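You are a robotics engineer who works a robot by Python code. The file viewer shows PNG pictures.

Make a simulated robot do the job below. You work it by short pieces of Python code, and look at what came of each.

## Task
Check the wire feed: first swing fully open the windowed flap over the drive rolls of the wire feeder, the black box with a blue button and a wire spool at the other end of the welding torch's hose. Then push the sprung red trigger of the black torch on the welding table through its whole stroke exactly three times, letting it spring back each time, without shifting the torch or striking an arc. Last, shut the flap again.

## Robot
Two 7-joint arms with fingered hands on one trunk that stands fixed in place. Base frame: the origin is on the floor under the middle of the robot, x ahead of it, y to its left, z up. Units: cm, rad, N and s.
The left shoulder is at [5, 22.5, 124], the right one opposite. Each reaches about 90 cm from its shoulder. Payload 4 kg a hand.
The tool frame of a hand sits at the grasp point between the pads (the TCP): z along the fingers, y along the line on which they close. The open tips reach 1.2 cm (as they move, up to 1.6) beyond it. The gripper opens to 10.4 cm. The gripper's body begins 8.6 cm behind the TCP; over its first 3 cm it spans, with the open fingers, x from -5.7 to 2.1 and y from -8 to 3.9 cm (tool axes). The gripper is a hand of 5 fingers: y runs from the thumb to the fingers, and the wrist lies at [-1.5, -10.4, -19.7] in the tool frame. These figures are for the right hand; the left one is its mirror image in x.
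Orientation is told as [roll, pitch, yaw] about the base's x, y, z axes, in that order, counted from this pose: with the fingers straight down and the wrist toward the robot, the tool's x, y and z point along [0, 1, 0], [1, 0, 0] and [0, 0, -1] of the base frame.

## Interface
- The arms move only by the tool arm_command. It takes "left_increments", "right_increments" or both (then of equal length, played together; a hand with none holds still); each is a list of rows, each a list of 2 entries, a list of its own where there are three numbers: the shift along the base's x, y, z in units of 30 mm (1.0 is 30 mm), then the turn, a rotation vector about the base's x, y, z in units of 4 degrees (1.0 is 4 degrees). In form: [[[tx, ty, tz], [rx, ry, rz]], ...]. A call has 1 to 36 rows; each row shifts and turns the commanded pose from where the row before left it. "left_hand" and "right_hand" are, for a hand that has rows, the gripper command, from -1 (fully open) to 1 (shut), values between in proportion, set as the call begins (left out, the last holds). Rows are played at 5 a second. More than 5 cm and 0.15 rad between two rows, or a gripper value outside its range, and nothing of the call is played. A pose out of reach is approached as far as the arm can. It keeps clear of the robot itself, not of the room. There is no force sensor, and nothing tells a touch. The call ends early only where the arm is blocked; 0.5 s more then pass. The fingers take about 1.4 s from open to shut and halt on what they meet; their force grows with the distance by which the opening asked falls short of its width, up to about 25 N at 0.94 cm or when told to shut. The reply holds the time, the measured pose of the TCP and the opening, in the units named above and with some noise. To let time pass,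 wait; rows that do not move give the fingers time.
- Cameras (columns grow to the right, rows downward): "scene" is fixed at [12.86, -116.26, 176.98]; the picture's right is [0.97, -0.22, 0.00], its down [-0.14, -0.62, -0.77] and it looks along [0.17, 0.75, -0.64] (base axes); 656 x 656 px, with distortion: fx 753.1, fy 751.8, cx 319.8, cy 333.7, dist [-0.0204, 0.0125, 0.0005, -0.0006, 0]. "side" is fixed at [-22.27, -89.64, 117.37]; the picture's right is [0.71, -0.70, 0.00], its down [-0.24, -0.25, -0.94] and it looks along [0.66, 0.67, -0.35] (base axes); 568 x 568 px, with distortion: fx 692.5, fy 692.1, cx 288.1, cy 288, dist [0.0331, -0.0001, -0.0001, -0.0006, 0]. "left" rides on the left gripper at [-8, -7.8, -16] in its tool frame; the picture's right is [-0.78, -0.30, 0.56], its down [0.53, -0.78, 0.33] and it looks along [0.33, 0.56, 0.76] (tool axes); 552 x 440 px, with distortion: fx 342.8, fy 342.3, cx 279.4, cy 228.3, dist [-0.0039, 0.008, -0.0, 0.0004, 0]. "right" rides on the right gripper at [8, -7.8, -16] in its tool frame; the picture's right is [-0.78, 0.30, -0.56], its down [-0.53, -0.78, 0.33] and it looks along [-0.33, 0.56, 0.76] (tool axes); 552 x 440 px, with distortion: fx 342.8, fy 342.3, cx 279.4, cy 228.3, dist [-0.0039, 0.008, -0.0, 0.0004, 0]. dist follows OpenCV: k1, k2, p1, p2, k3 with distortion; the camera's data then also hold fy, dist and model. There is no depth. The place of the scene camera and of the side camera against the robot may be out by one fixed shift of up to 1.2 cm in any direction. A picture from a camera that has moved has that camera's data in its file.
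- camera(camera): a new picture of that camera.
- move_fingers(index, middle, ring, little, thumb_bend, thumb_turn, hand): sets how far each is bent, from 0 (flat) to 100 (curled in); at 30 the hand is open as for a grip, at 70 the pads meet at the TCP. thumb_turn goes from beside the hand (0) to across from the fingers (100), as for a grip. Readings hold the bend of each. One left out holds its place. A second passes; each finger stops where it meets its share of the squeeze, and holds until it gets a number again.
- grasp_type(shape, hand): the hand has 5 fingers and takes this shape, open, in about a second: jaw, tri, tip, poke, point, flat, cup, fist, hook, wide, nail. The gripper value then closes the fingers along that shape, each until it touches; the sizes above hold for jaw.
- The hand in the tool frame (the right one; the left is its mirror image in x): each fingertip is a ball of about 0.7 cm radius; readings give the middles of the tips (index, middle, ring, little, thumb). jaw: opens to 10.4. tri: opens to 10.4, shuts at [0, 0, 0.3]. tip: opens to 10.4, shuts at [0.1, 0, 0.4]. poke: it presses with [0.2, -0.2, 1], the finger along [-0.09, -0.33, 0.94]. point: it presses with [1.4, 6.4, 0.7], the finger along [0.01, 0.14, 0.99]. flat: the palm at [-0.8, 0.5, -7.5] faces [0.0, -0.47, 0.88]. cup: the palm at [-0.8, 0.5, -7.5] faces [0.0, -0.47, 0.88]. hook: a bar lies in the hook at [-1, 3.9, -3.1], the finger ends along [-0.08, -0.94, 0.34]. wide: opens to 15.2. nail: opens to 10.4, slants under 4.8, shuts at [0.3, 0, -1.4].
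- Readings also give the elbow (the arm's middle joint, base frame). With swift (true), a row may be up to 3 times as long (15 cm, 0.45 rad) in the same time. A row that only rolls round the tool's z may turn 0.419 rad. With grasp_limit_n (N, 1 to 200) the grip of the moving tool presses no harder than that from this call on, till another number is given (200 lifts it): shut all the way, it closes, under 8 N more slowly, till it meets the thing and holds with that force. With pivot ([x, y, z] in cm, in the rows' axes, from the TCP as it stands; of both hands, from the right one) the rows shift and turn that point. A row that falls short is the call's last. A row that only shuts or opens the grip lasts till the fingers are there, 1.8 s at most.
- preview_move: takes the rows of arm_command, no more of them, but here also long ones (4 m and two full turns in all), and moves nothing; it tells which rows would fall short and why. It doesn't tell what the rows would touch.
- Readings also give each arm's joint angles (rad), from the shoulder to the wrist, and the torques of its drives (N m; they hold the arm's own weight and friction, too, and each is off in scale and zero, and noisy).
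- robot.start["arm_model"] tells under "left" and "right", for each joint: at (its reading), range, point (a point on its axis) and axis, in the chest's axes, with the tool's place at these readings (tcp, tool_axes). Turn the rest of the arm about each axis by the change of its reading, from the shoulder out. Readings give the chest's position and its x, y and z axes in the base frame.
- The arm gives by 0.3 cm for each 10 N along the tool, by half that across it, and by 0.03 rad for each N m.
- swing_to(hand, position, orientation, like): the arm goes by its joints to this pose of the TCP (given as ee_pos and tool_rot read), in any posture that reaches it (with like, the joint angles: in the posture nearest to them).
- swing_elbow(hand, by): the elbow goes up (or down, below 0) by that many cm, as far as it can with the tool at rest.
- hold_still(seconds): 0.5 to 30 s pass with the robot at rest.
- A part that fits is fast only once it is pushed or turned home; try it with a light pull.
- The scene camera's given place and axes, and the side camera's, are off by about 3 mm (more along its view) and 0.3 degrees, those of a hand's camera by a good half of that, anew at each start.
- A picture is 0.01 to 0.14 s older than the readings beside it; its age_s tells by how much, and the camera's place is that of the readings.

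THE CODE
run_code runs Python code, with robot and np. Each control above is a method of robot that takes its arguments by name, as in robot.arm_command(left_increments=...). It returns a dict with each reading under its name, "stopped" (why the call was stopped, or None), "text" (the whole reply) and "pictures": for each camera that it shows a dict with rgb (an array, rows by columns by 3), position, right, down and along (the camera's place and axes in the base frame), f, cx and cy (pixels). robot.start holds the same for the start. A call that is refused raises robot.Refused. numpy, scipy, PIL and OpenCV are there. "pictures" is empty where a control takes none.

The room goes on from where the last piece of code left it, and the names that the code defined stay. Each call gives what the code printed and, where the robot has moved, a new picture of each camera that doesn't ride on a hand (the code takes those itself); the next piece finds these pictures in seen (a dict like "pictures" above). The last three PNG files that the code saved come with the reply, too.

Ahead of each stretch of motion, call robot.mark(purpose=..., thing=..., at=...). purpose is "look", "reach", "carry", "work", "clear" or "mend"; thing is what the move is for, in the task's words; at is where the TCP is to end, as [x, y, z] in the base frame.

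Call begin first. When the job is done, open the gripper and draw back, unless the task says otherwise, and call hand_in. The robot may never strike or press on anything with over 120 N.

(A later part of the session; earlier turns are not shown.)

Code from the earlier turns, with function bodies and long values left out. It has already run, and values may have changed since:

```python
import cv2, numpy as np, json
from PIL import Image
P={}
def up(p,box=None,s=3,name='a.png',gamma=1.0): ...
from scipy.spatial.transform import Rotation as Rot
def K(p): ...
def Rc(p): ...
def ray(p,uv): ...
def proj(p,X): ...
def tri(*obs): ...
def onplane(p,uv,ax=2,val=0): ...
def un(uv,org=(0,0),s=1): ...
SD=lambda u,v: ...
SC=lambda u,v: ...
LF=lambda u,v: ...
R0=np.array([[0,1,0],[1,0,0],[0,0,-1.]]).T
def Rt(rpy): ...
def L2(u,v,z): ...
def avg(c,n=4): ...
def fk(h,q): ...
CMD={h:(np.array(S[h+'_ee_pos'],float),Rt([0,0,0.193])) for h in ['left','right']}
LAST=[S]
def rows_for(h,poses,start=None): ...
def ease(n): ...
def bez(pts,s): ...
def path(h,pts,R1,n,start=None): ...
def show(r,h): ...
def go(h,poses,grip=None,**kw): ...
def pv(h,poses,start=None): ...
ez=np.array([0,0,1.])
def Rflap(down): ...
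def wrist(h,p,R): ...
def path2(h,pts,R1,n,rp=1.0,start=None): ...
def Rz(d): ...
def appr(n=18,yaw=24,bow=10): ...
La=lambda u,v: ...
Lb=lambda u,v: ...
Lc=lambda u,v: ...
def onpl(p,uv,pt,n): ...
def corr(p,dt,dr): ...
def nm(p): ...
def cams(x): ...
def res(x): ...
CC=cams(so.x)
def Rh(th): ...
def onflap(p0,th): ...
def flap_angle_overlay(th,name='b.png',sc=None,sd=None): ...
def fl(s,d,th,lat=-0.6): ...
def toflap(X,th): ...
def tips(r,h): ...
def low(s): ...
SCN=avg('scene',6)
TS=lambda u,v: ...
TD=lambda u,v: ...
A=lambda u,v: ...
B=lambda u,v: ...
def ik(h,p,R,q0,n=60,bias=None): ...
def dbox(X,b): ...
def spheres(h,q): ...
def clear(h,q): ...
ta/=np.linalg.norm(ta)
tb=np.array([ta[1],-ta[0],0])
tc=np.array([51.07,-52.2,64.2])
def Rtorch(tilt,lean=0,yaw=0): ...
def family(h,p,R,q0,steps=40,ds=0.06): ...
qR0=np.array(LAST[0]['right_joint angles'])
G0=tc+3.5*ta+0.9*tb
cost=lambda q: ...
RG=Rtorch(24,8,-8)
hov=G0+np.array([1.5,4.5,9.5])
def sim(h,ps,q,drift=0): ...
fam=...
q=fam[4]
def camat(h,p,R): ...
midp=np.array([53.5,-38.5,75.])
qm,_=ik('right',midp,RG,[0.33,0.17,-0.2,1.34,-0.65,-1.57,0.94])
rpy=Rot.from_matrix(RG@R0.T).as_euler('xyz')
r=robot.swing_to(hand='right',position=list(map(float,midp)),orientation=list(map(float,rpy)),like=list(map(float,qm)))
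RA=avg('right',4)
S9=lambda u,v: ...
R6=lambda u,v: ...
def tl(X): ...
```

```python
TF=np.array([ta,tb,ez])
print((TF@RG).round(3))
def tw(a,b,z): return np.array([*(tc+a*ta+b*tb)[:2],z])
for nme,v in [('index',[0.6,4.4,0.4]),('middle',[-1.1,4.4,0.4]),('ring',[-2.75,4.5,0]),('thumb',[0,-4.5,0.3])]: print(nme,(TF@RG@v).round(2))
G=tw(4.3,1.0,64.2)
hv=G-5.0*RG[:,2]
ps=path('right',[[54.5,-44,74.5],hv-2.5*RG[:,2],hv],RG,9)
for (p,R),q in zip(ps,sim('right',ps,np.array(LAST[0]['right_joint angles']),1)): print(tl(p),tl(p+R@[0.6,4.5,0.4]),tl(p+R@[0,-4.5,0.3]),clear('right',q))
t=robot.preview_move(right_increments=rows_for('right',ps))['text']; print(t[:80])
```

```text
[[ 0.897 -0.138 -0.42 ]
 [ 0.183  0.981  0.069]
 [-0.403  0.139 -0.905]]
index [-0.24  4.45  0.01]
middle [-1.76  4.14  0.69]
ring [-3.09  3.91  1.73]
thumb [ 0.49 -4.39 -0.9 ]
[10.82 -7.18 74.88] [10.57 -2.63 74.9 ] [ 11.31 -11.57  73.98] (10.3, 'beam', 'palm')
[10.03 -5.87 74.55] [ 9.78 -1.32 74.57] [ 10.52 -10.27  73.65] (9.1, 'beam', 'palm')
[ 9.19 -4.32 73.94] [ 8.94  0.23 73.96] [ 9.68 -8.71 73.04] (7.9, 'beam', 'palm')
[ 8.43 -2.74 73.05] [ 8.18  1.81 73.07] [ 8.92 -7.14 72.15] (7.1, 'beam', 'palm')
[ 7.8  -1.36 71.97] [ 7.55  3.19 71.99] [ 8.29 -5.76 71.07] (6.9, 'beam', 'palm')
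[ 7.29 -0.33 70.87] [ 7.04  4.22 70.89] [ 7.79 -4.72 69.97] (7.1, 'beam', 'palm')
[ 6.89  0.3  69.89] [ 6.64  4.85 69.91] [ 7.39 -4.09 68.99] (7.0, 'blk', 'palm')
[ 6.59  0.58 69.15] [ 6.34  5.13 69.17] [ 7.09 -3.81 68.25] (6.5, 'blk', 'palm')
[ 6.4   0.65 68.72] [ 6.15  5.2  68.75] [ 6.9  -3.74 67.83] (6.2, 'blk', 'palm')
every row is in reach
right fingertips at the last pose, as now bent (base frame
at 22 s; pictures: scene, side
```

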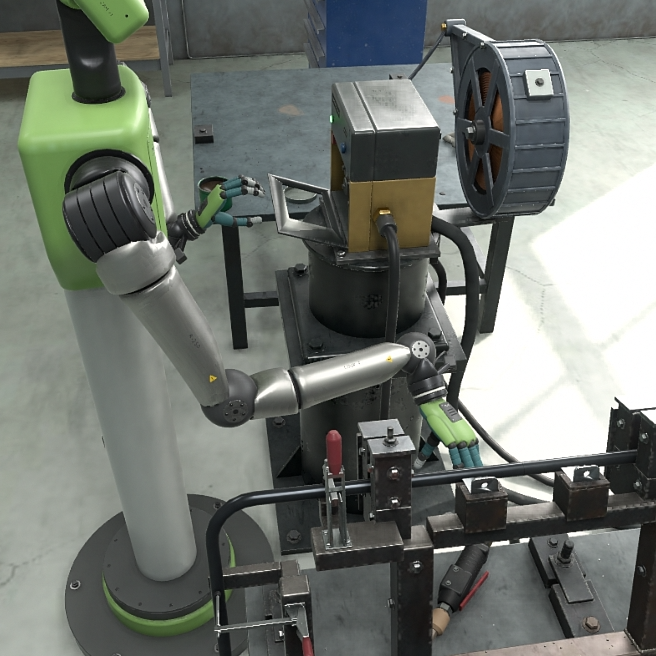

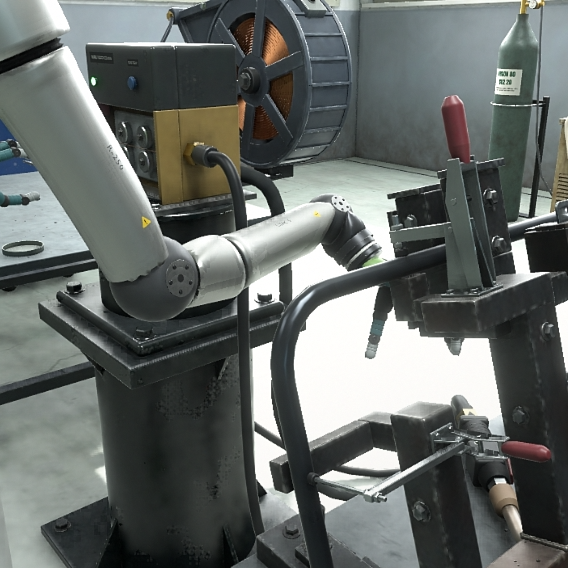

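```python
RG=Rtorch(22,4.5,-6)
for nme,v in [('index',[0.6,3.6,0.4]),('middle',[-1.1,3.6,0.4]),('ring',[-2.75,4.5,0]),('thumb',[0,-3.6,0.3])]: print(nme,(TF@RG@v).round(2))
G=tw(4.1,1.1,64.3)
hv=G-4.6*RG[:,2]
ps=path('right',[[54.5,-44,74.5],hv-2.5*RG[:,2],hv],RG,9)
print([clear('right',q) for q in sim('right',ps,np.array(LAST[0]['right_joint angles']),3)][-1])
robot.mark(purpose='reach',thing='red trigger of the torch',at=list(map(float,G)))
r=go('right',ps,grip=1-2*7.6/10.4);print(clear('right',r['right_joint angles']))
print([tl(x) for x in tips(r,'right')])
RB=avg('right',4);up(RB,None,2,'r.png',0.7);up(RB,(170,190,390,410),5,'a.png',0.6)
SB=avg('scene',4);up(SB,(410,520,510,650),9,'b.png',0.6)
```

```text
index [ 0.02  3.66 -0.31]
middle [-1.54  3.44  0.32]
ring [-3.    4.11  1.38]
thumb [ 0.26 -3.56 -0.56]
(5.7, 'col1', 'fore')
t 24.0 stopped None pos [55.9, -48.82, 68.5] cmd [ 55.89 -48.75  68.55] rot err [-0.2  0.1  0.1] gap 7.67
  q [0.443, 0.291, -0.113, 0.941, -0.508, -1.199, 0.935] tau [15.73, 6.18, 1.59, 6.38, -0.66, 0.31, -0.11] elbow [21.4, -32.54, 94.5]
  bend [41.0, 41.0, 41.0, 41.0, 41.0, 99.0] tips [[0.62, 4.47, 0.47], [-1.11, 4.43, 0.45], [-2.68, 4.67, 0.0], [-4.29, 4.54, -1.44], [0.05, -4.57, 0.35]]
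(6.1, 'blk', 'palm')
[array([ 5.74,  5.53, 68.19]), array([ 4.16,  5.27, 68.86]), array([ 2.87,  5.29, 69.88]), array([ 1.96,  4.91, 71.81]), array([ 6.19, -3.51, 67.79])]
at 24 s; pictures: scene, side, r.png, a.png, b.png
```

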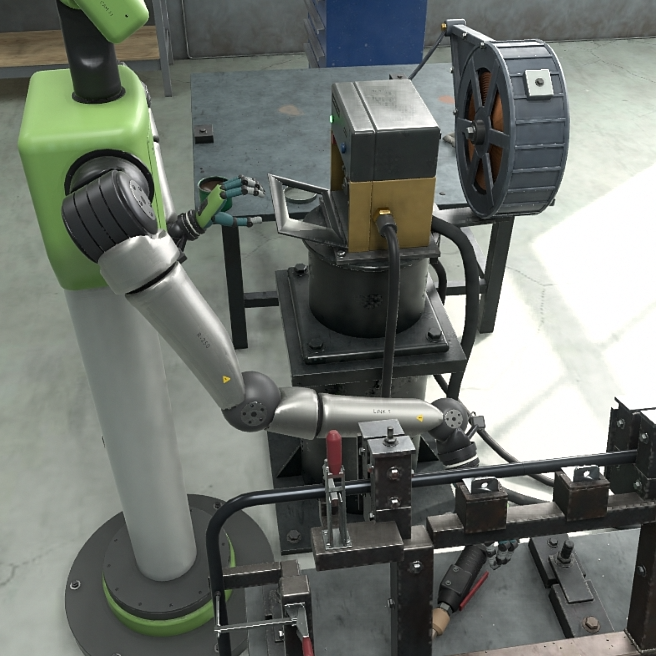

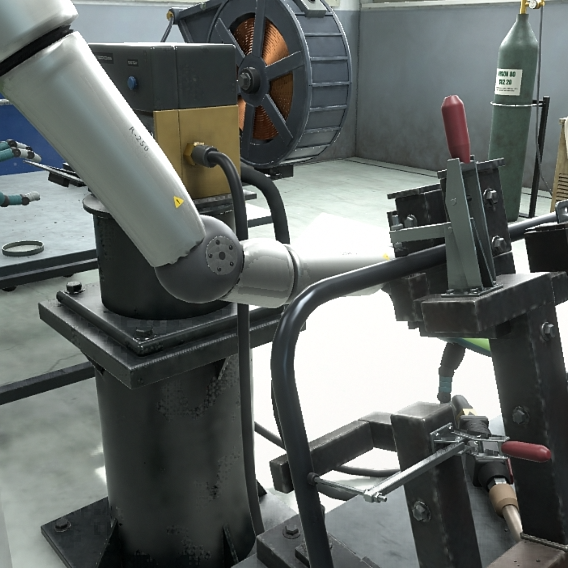

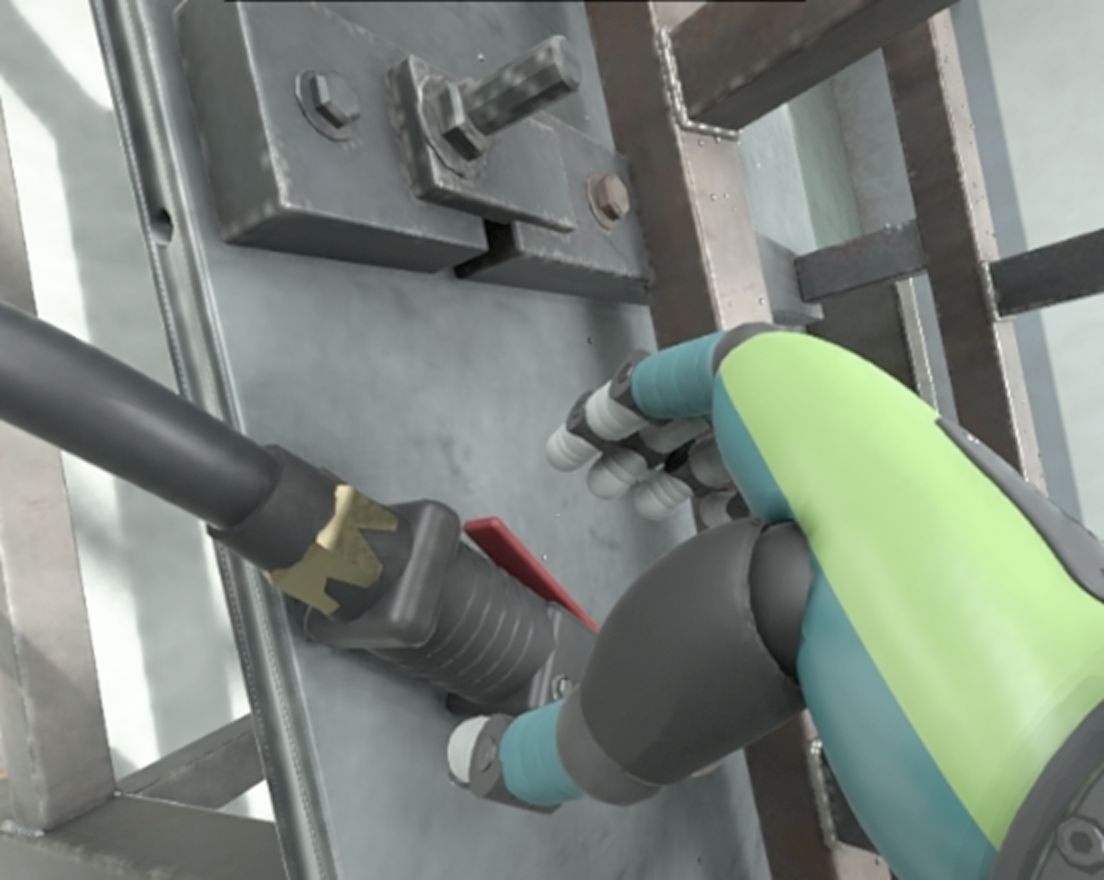

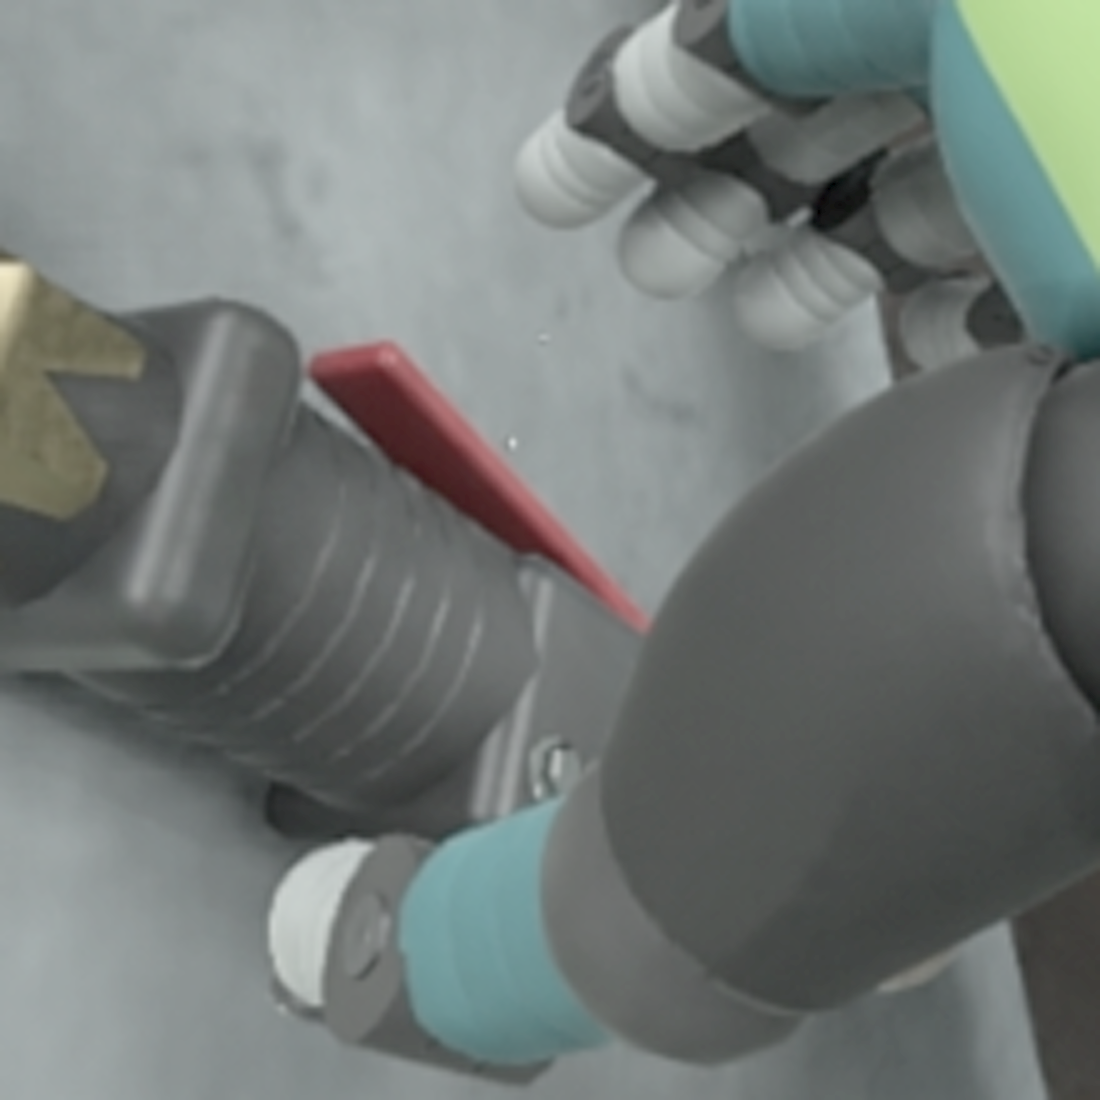

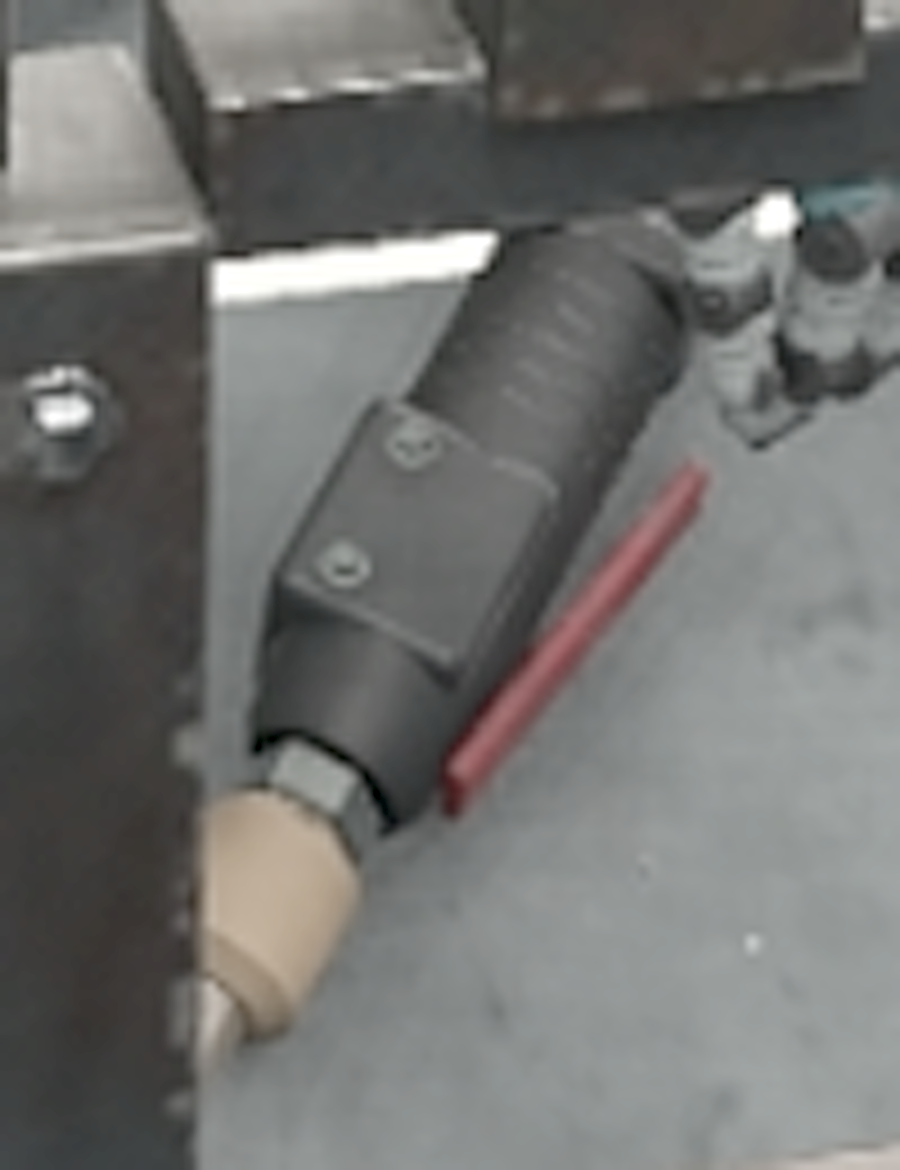

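```python
R5=lambda u,v:(RB,un((u,v),(170,190),5))
rB=LAST[0]
def toolpose(h,c):
    return None
Tt=tips(rB,'right');print(((proj(RB,Tt)-[170,190]+.5)*5-.5).round(0))
for nme,a,b,c in [('screw rear',(412,440),(611,650),(558,768)),('trig rear top',(697,465),(466,333),(390,348)),('trig rear bot',None,(410,350),(314,362)),('RR',(555,488),(597,508),(540,562)),('RL',(382,402),(565,683),(492,822)),('spatter',(752,942),(591,367),(512,442)),('blk bottom rear-left',None,(381,700),(268,815)),('flange top-left',None,(320,468),(152,598))]:
    X,e=tri(R6(*b),R5(*c));s=''
    if a: X2,e2=tri(S9(*a),R6(*b),R5(*c));s=(tl(X2),e2)
    print(nme,tl(X),e,s)
def wire(p,box,s,name,lat0=0.1,z0=64.4,rad=1.95,lever=None,gamma=0.6,extra=None):
    I=cv2.resize(p['rgb'][box[1]:box[3],box[0]:box[2]],None,fx=s,fy=s,interpolation=cv2.INTER_CUBIC); I=np.ascontiguousarray((255*(I/255.)**gamma).astype(np.uint8))
    def pl(X,col):
        uv=((proj(p,X)-box[:2]+.5)*s-.5); cv2.polylines(I,[np.round(uv*8).astype(np.int32)],False,col,1,cv2.LINE_AA,3)
    for a in [2.3,4.3,6.3]:
        pl([tw(a,lat0+rad*np.cos(t),z0+rad*np.sin(t)) for t in np.linspace(0,2*np.pi,50)],(0,255,0))
    for z in [z0-2.05,z0+2.05]: pl([tw(a,lat0+b,z) for a,b in [(-2.25,-1.9),(2.2,-1.9),(2.2,1.9),(-2.25,1.9),(-2.25,-1.9)]],(255,255,0))
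    if extra is not None:
        for X in extra: pl(X,(0,200,255))
    Image.fromarray(I).save(name);return I
wire(RB,(170,190,390,410),5,'a.png');wire(RA,(160,160,340,340),6,'b.png')
S_=dict(CC['scene']);S_['rgb']=SB['rgb'];_=wire(S_,(410,520,510,650),9,'c.png')
```

```text
[[567. 183.]
 [669. 255.]
 [784. 292.]
 [946. 332.]
 [354. 913.]]
screw rear [ 1.79 -0.69 66.9 ] [0.05, 0.05] (array([ 1.5 , -0.67, 66.71]), [0.2, 0.14, 0.08])
trig rear top [ 5.38  3.63 65.63] [0.05, 0.05] (array([ 4.92,  3.85, 65.22]), [0.25, 0.16, 0.11])
trig rear bot [ 5.69  3.36 64.7 ] [0.1, 0.1] 
RR [ 1.89  2.1  66.15] [0.1, 0.1] (array([ 2.16,  1.86, 66.37]), [0.12, 0.1, 0.14])
RL [ 2.57 -1.61 66.65] [0.08, 0.08] (array([ 2.17, -1.55, 66.37]), [0.2, 0.17, 0.1])
spatter [ 6.74  1.22 69.25] [0.22, 0.22] (array([-1.98,  7.55, 62.22]), [0.45, 0.84, 1.24])
blk bottom rear-left [ 3.31 -1.82 63.59] [0.03, 0.03] 
flange top-left [ 9.07 -1.38 66.93] [0.08, 0.08]
at 24 s; pictures: a.png, b.png, c.png
```

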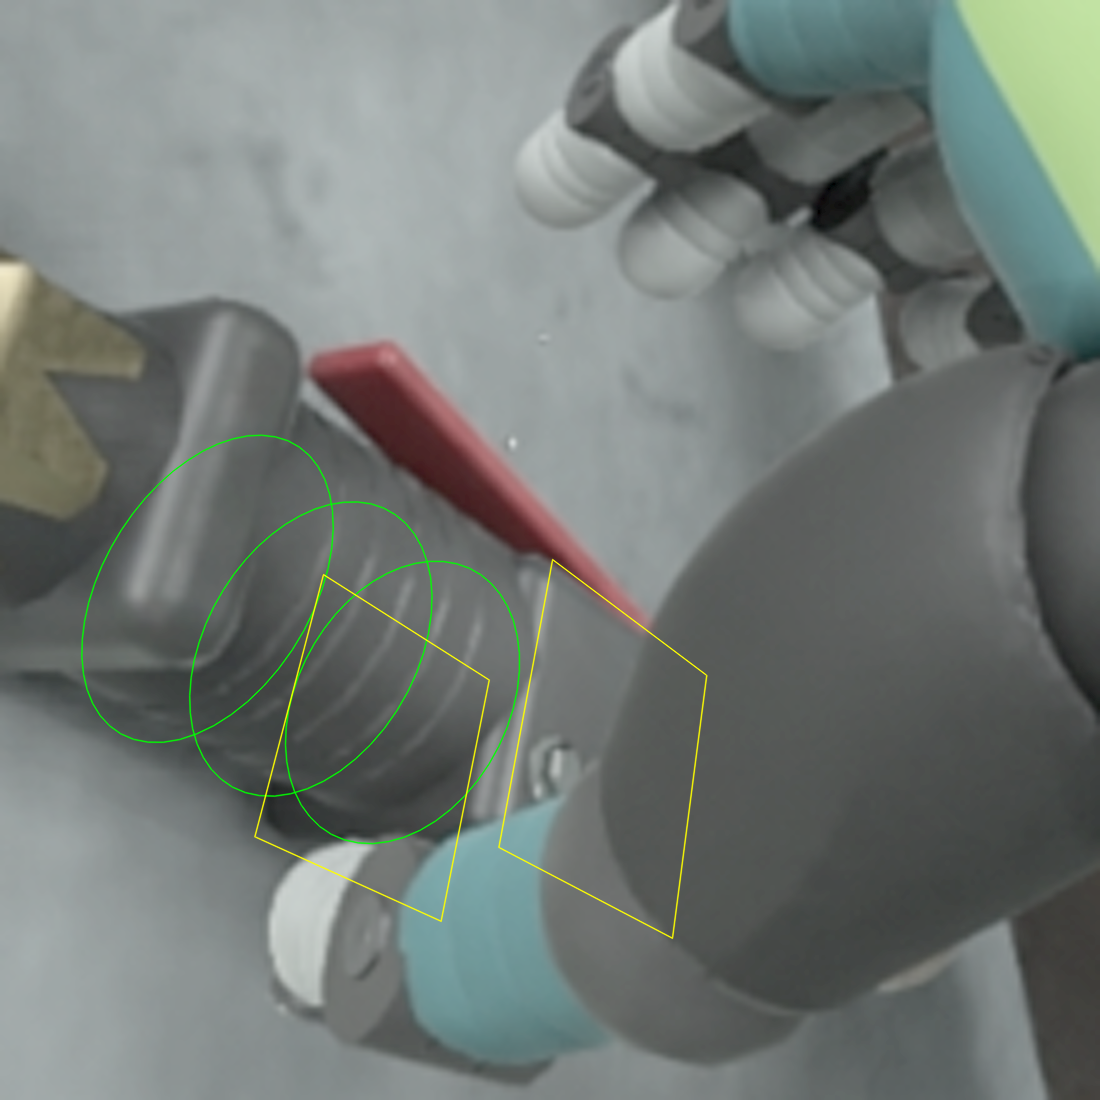

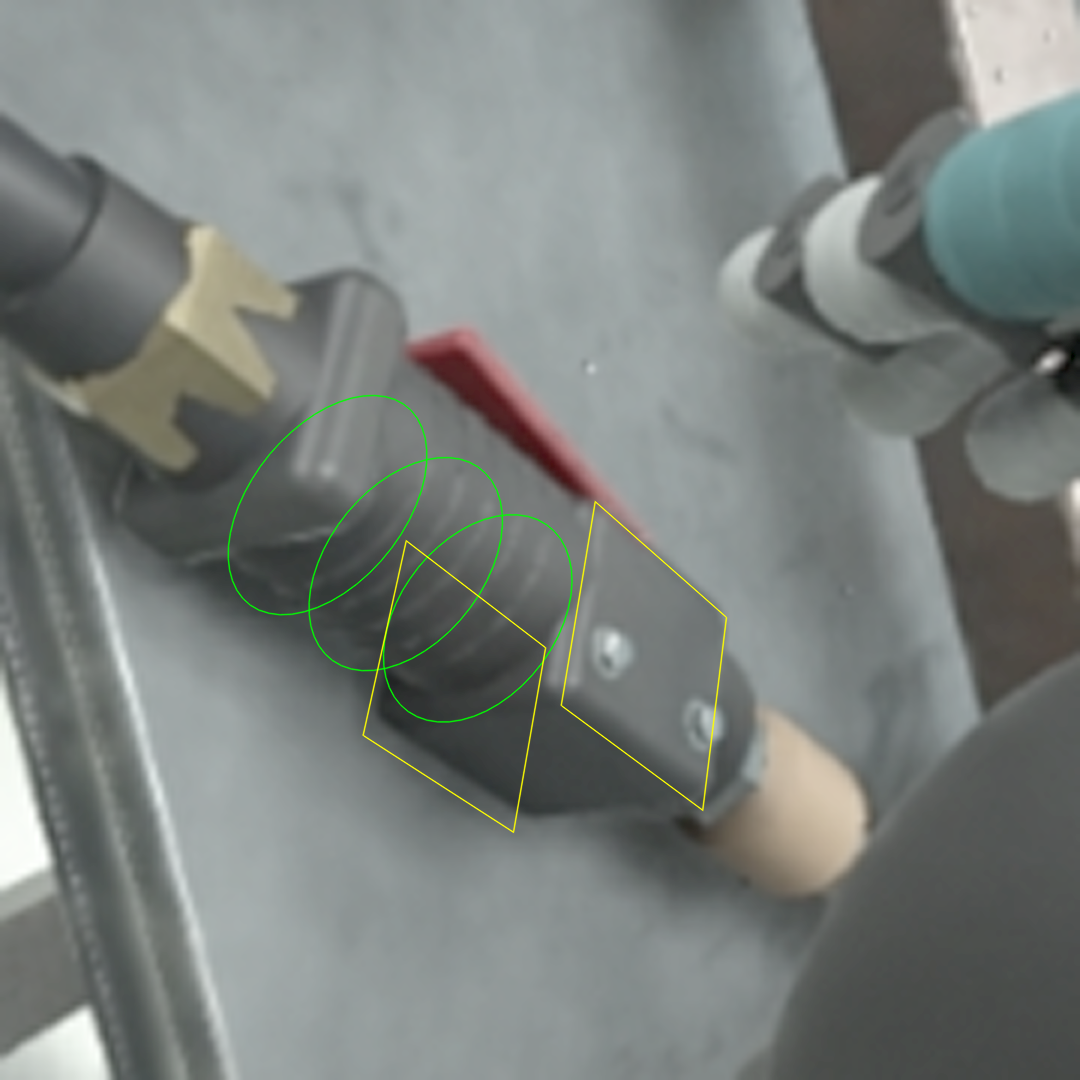

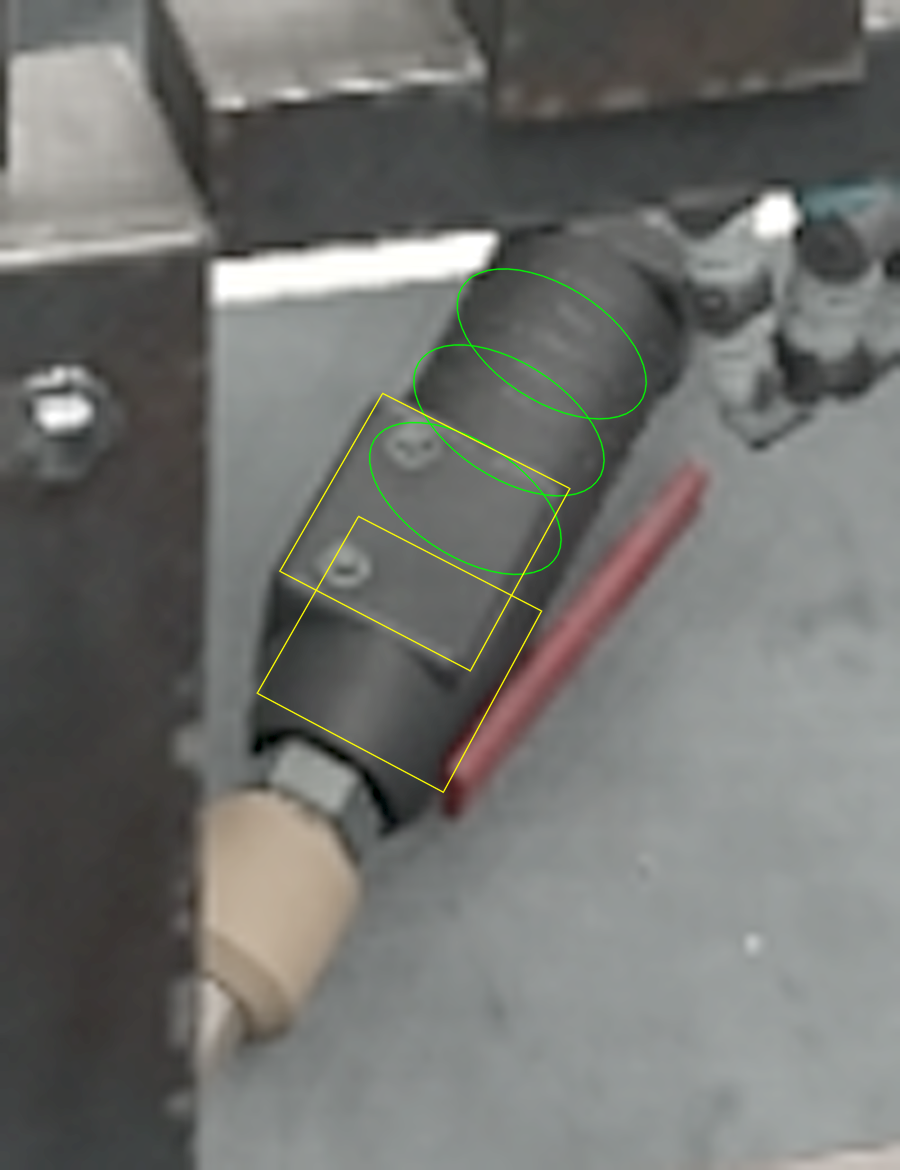

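```python
G=tw(4.15,1.42,64.68)
ps=path('right',[tw(5.0,1.05,66.6),tw(4.2,1.05,64.7),G],RG,8)
for p,R in ps: print(tl(p+R@[0.6,3.95,0.42]),tl(p+R@[0,-4.05,0.3]))
robot.mark(purpose='reach',thing='red trigger of the torch',at=list(map(float,G)))
r=go('right',ps,grip=1-2*6.6/10.4);print(clear('right',r['right_joint angles']))
print([tl(x) for x in tips(r,'right')])
RC=avg('right',4);up(RC,None,2,'r.png',0.7);wire(RC,(170,170,390,390),5,'a.png',0.22,64.55)
SC_=avg('scene',4);up(SC_,(410,520,510,650),9,'b.png',0.6)
```

```text
[ 5.65  4.97 67.83] [ 5.98 -3.04 67.54]
[ 5.36  5.   67.16] [ 5.69 -3.01 66.87]
[ 5.01  5.04 66.36] [ 5.34 -2.97 66.07]
[ 4.68  5.09 65.59] [ 5.01 -2.92 65.3 ]
[ 4.41  5.16 64.97] [ 4.74 -2.85 64.68]
[ 4.23  5.25 64.58] [ 4.56 -2.76 64.29]
[ 4.15  5.35 64.41] [ 4.48 -2.66 64.12]
[ 4.13  5.43 64.38] [ 4.46 -2.59 64.08]
t 25.7 stopped None pos [55.05, -50.17, 64.78] cmd [ 55.02 -50.29  64.68] rot err [-0.2  0.   0.1] gap 6.64
  q [0.468, 0.295, -0.122, 0.777, -0.536, -1.073, 1.011] tau [15.66, 6.28, 1.67, 5.87, -0.62, 0.2, -0.08] elbow [21.89, -32.52, 94.87]
  bend [45.0, 45.0, 44.0, 45.0, 44.0, 99.0] tips [[0.63, 3.97, 0.37], [-1.12, 3.98, 0.41], [-2.67, 4.11, 0.03], [-4.25, 4.26, -1.32], [0.02, -4.09, 0.33]]
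(4.9, 'blk', 'palm')
[array([ 4.28,  5.39, 64.52]), array([ 2.66,  5.18, 65.14]), array([ 1.37,  5.1 , 66.09]), array([ 0.42,  5.  , 67.94]), array([ 4.57, -2.68, 64.14])]
at 26 s; pictures: scene, side, r.png, a.png, b.png
```

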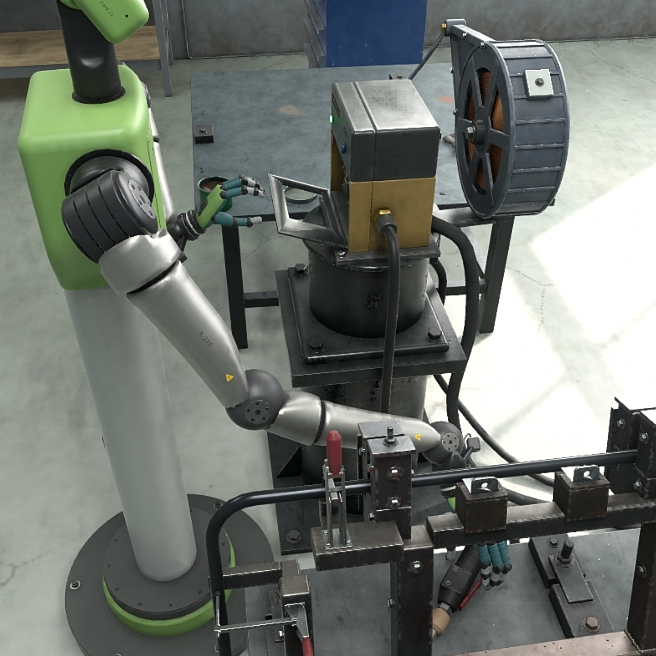

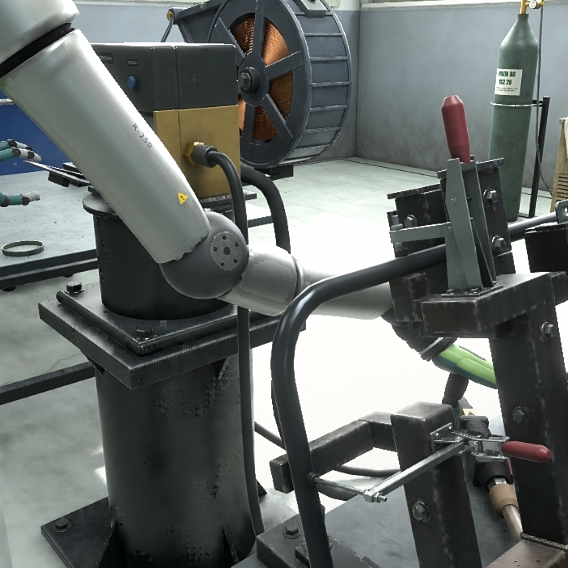

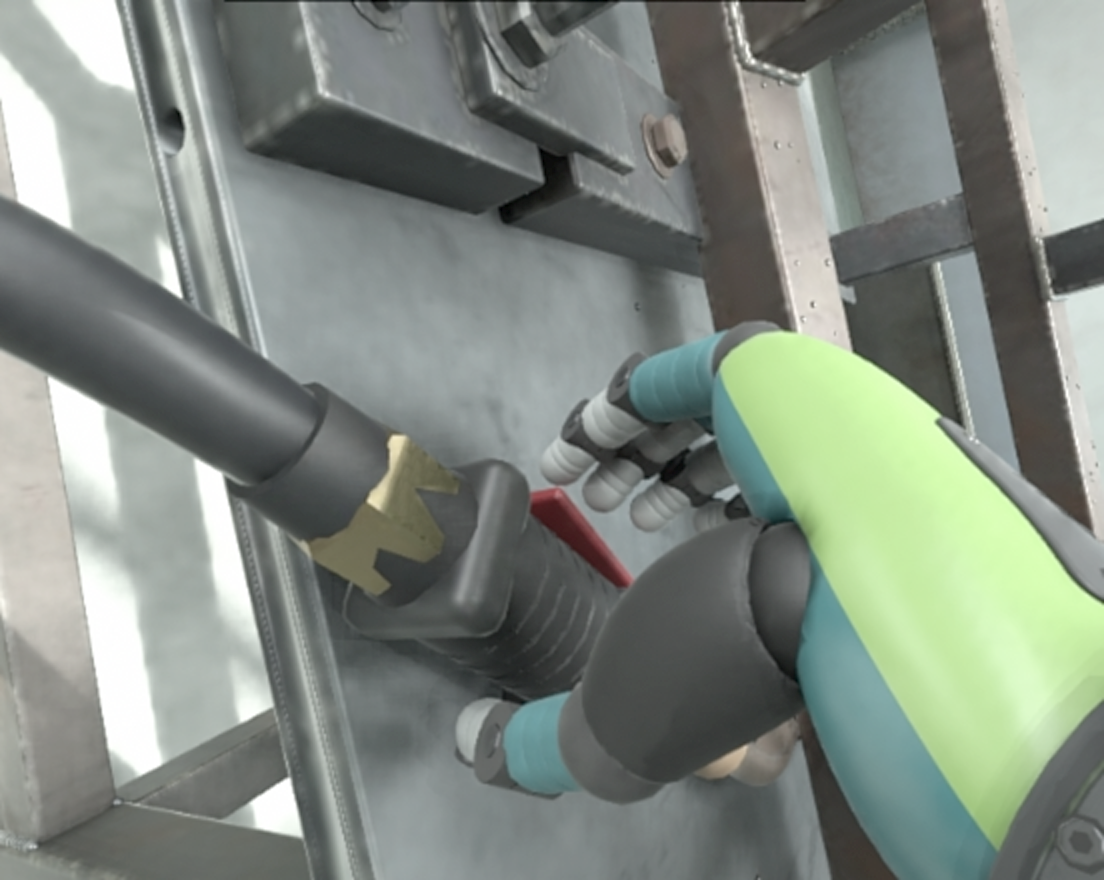

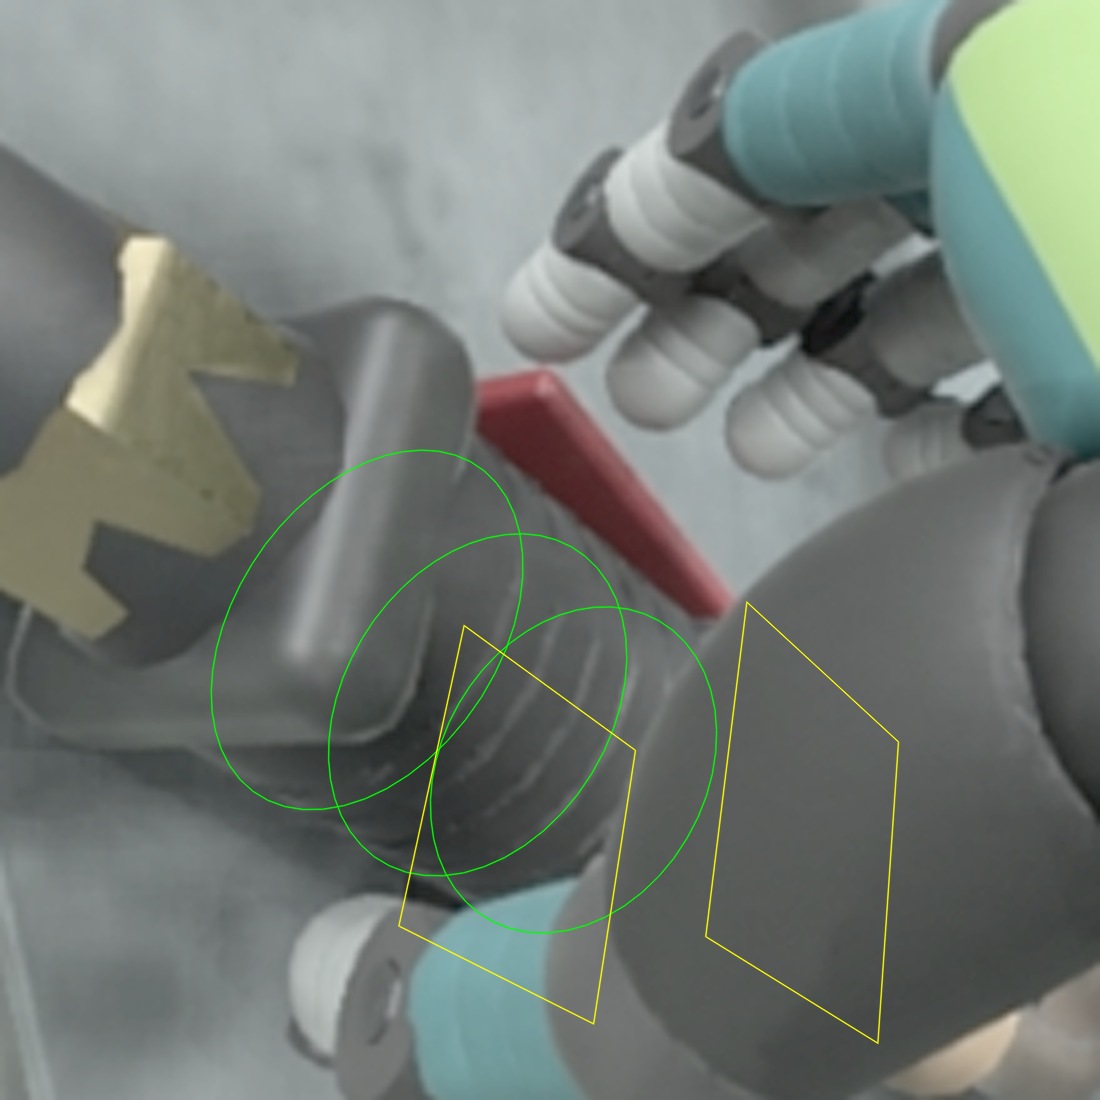

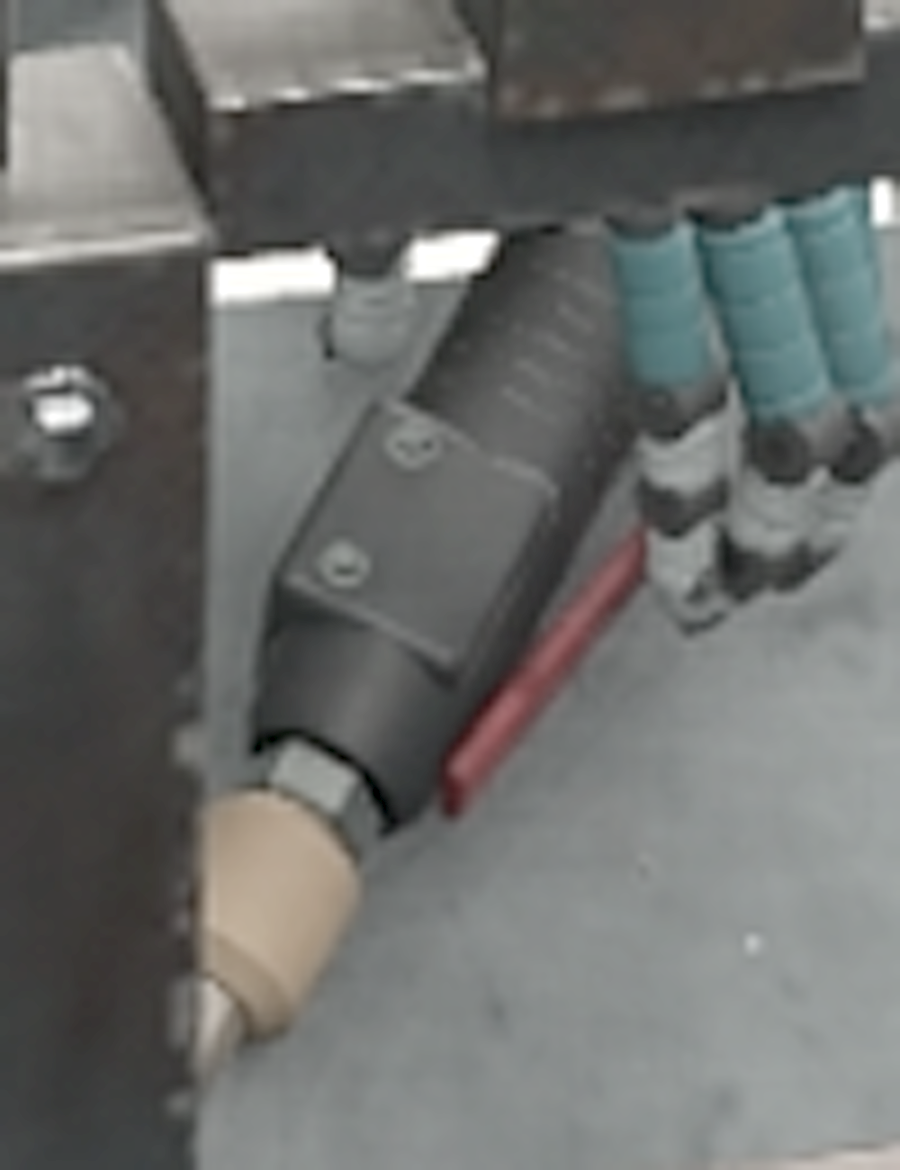

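```python
robot.mark(purpose='reach',thing='red trigger of the torch: thumb behind the handle',at=list(map(float,G)))
r=robot.move_fingers(hand='right',thumb_bend=48.3,index=47,middle=47);show(r,'right')
print([tl(x) for x in tips(r,'right')])
RD=avg('right',4);up(RD,(170,170,390,390),5,'a.png',0.6)
SD_=avg('scene',4);up(SD_,(410,520,510,650),9,'b.png',0.6)
LD=avg('left',4);DD=avg('side',4)
def shift(a,b,box):
    f=lambda p:cv2.cvtColor(p['rgb'][box[1]:box[3],box[0]:box[2]],cv2.COLOR_RGB2GRAY).astype(np.float32)
    W=np.eye(2,3,dtype=np.float32);cv2.findTransformECC(f(a),f(b),W,cv2.MOTION_TRANSLATION,(3,100,1e-5));return W[:,2].round(2)
print('torch shift px',shift(SCN,SD_,(436,562,462,592)),shift(SCN,SD_,(434,600,455,636)))
```

```text
t 26.6 stopped None pos [55.0, -50.39, 64.61] cmd [ 55.02 -50.29  64.68] rot err [-0.2  0.   0.1] gap 5.85
  q [0.468, 0.295, -0.122, 0.773, -0.536, -1.07, 1.012] tau [15.35, 5.52, 1.83, 5.66, -0.67, 0.17, -0.07] elbow [21.89, -32.52, 94.87]
  bend [47.0, 47.0, 44.0, 45.0, 47.0, 99.0] tips [[0.7, 3.73, 0.42], [-1.1, 3.7, 0.39], [-2.67, 4.11, 0.03], [-4.25, 4.26, -1.32], [0.05, -3.7, 0.23]]
[array([ 4.16,  5.28, 64.26]), array([ 2.53,  5.03, 64.96]), array([ 1.18,  5.22, 65.92]), array([ 0.23,  5.12, 67.77]), array([ 4.4 , -2.17, 64.08])]
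torch shift px [-0.22  0.25] [-0.15  0.12]
at 27 s; pictures: scene, side, a.png, b.png
```

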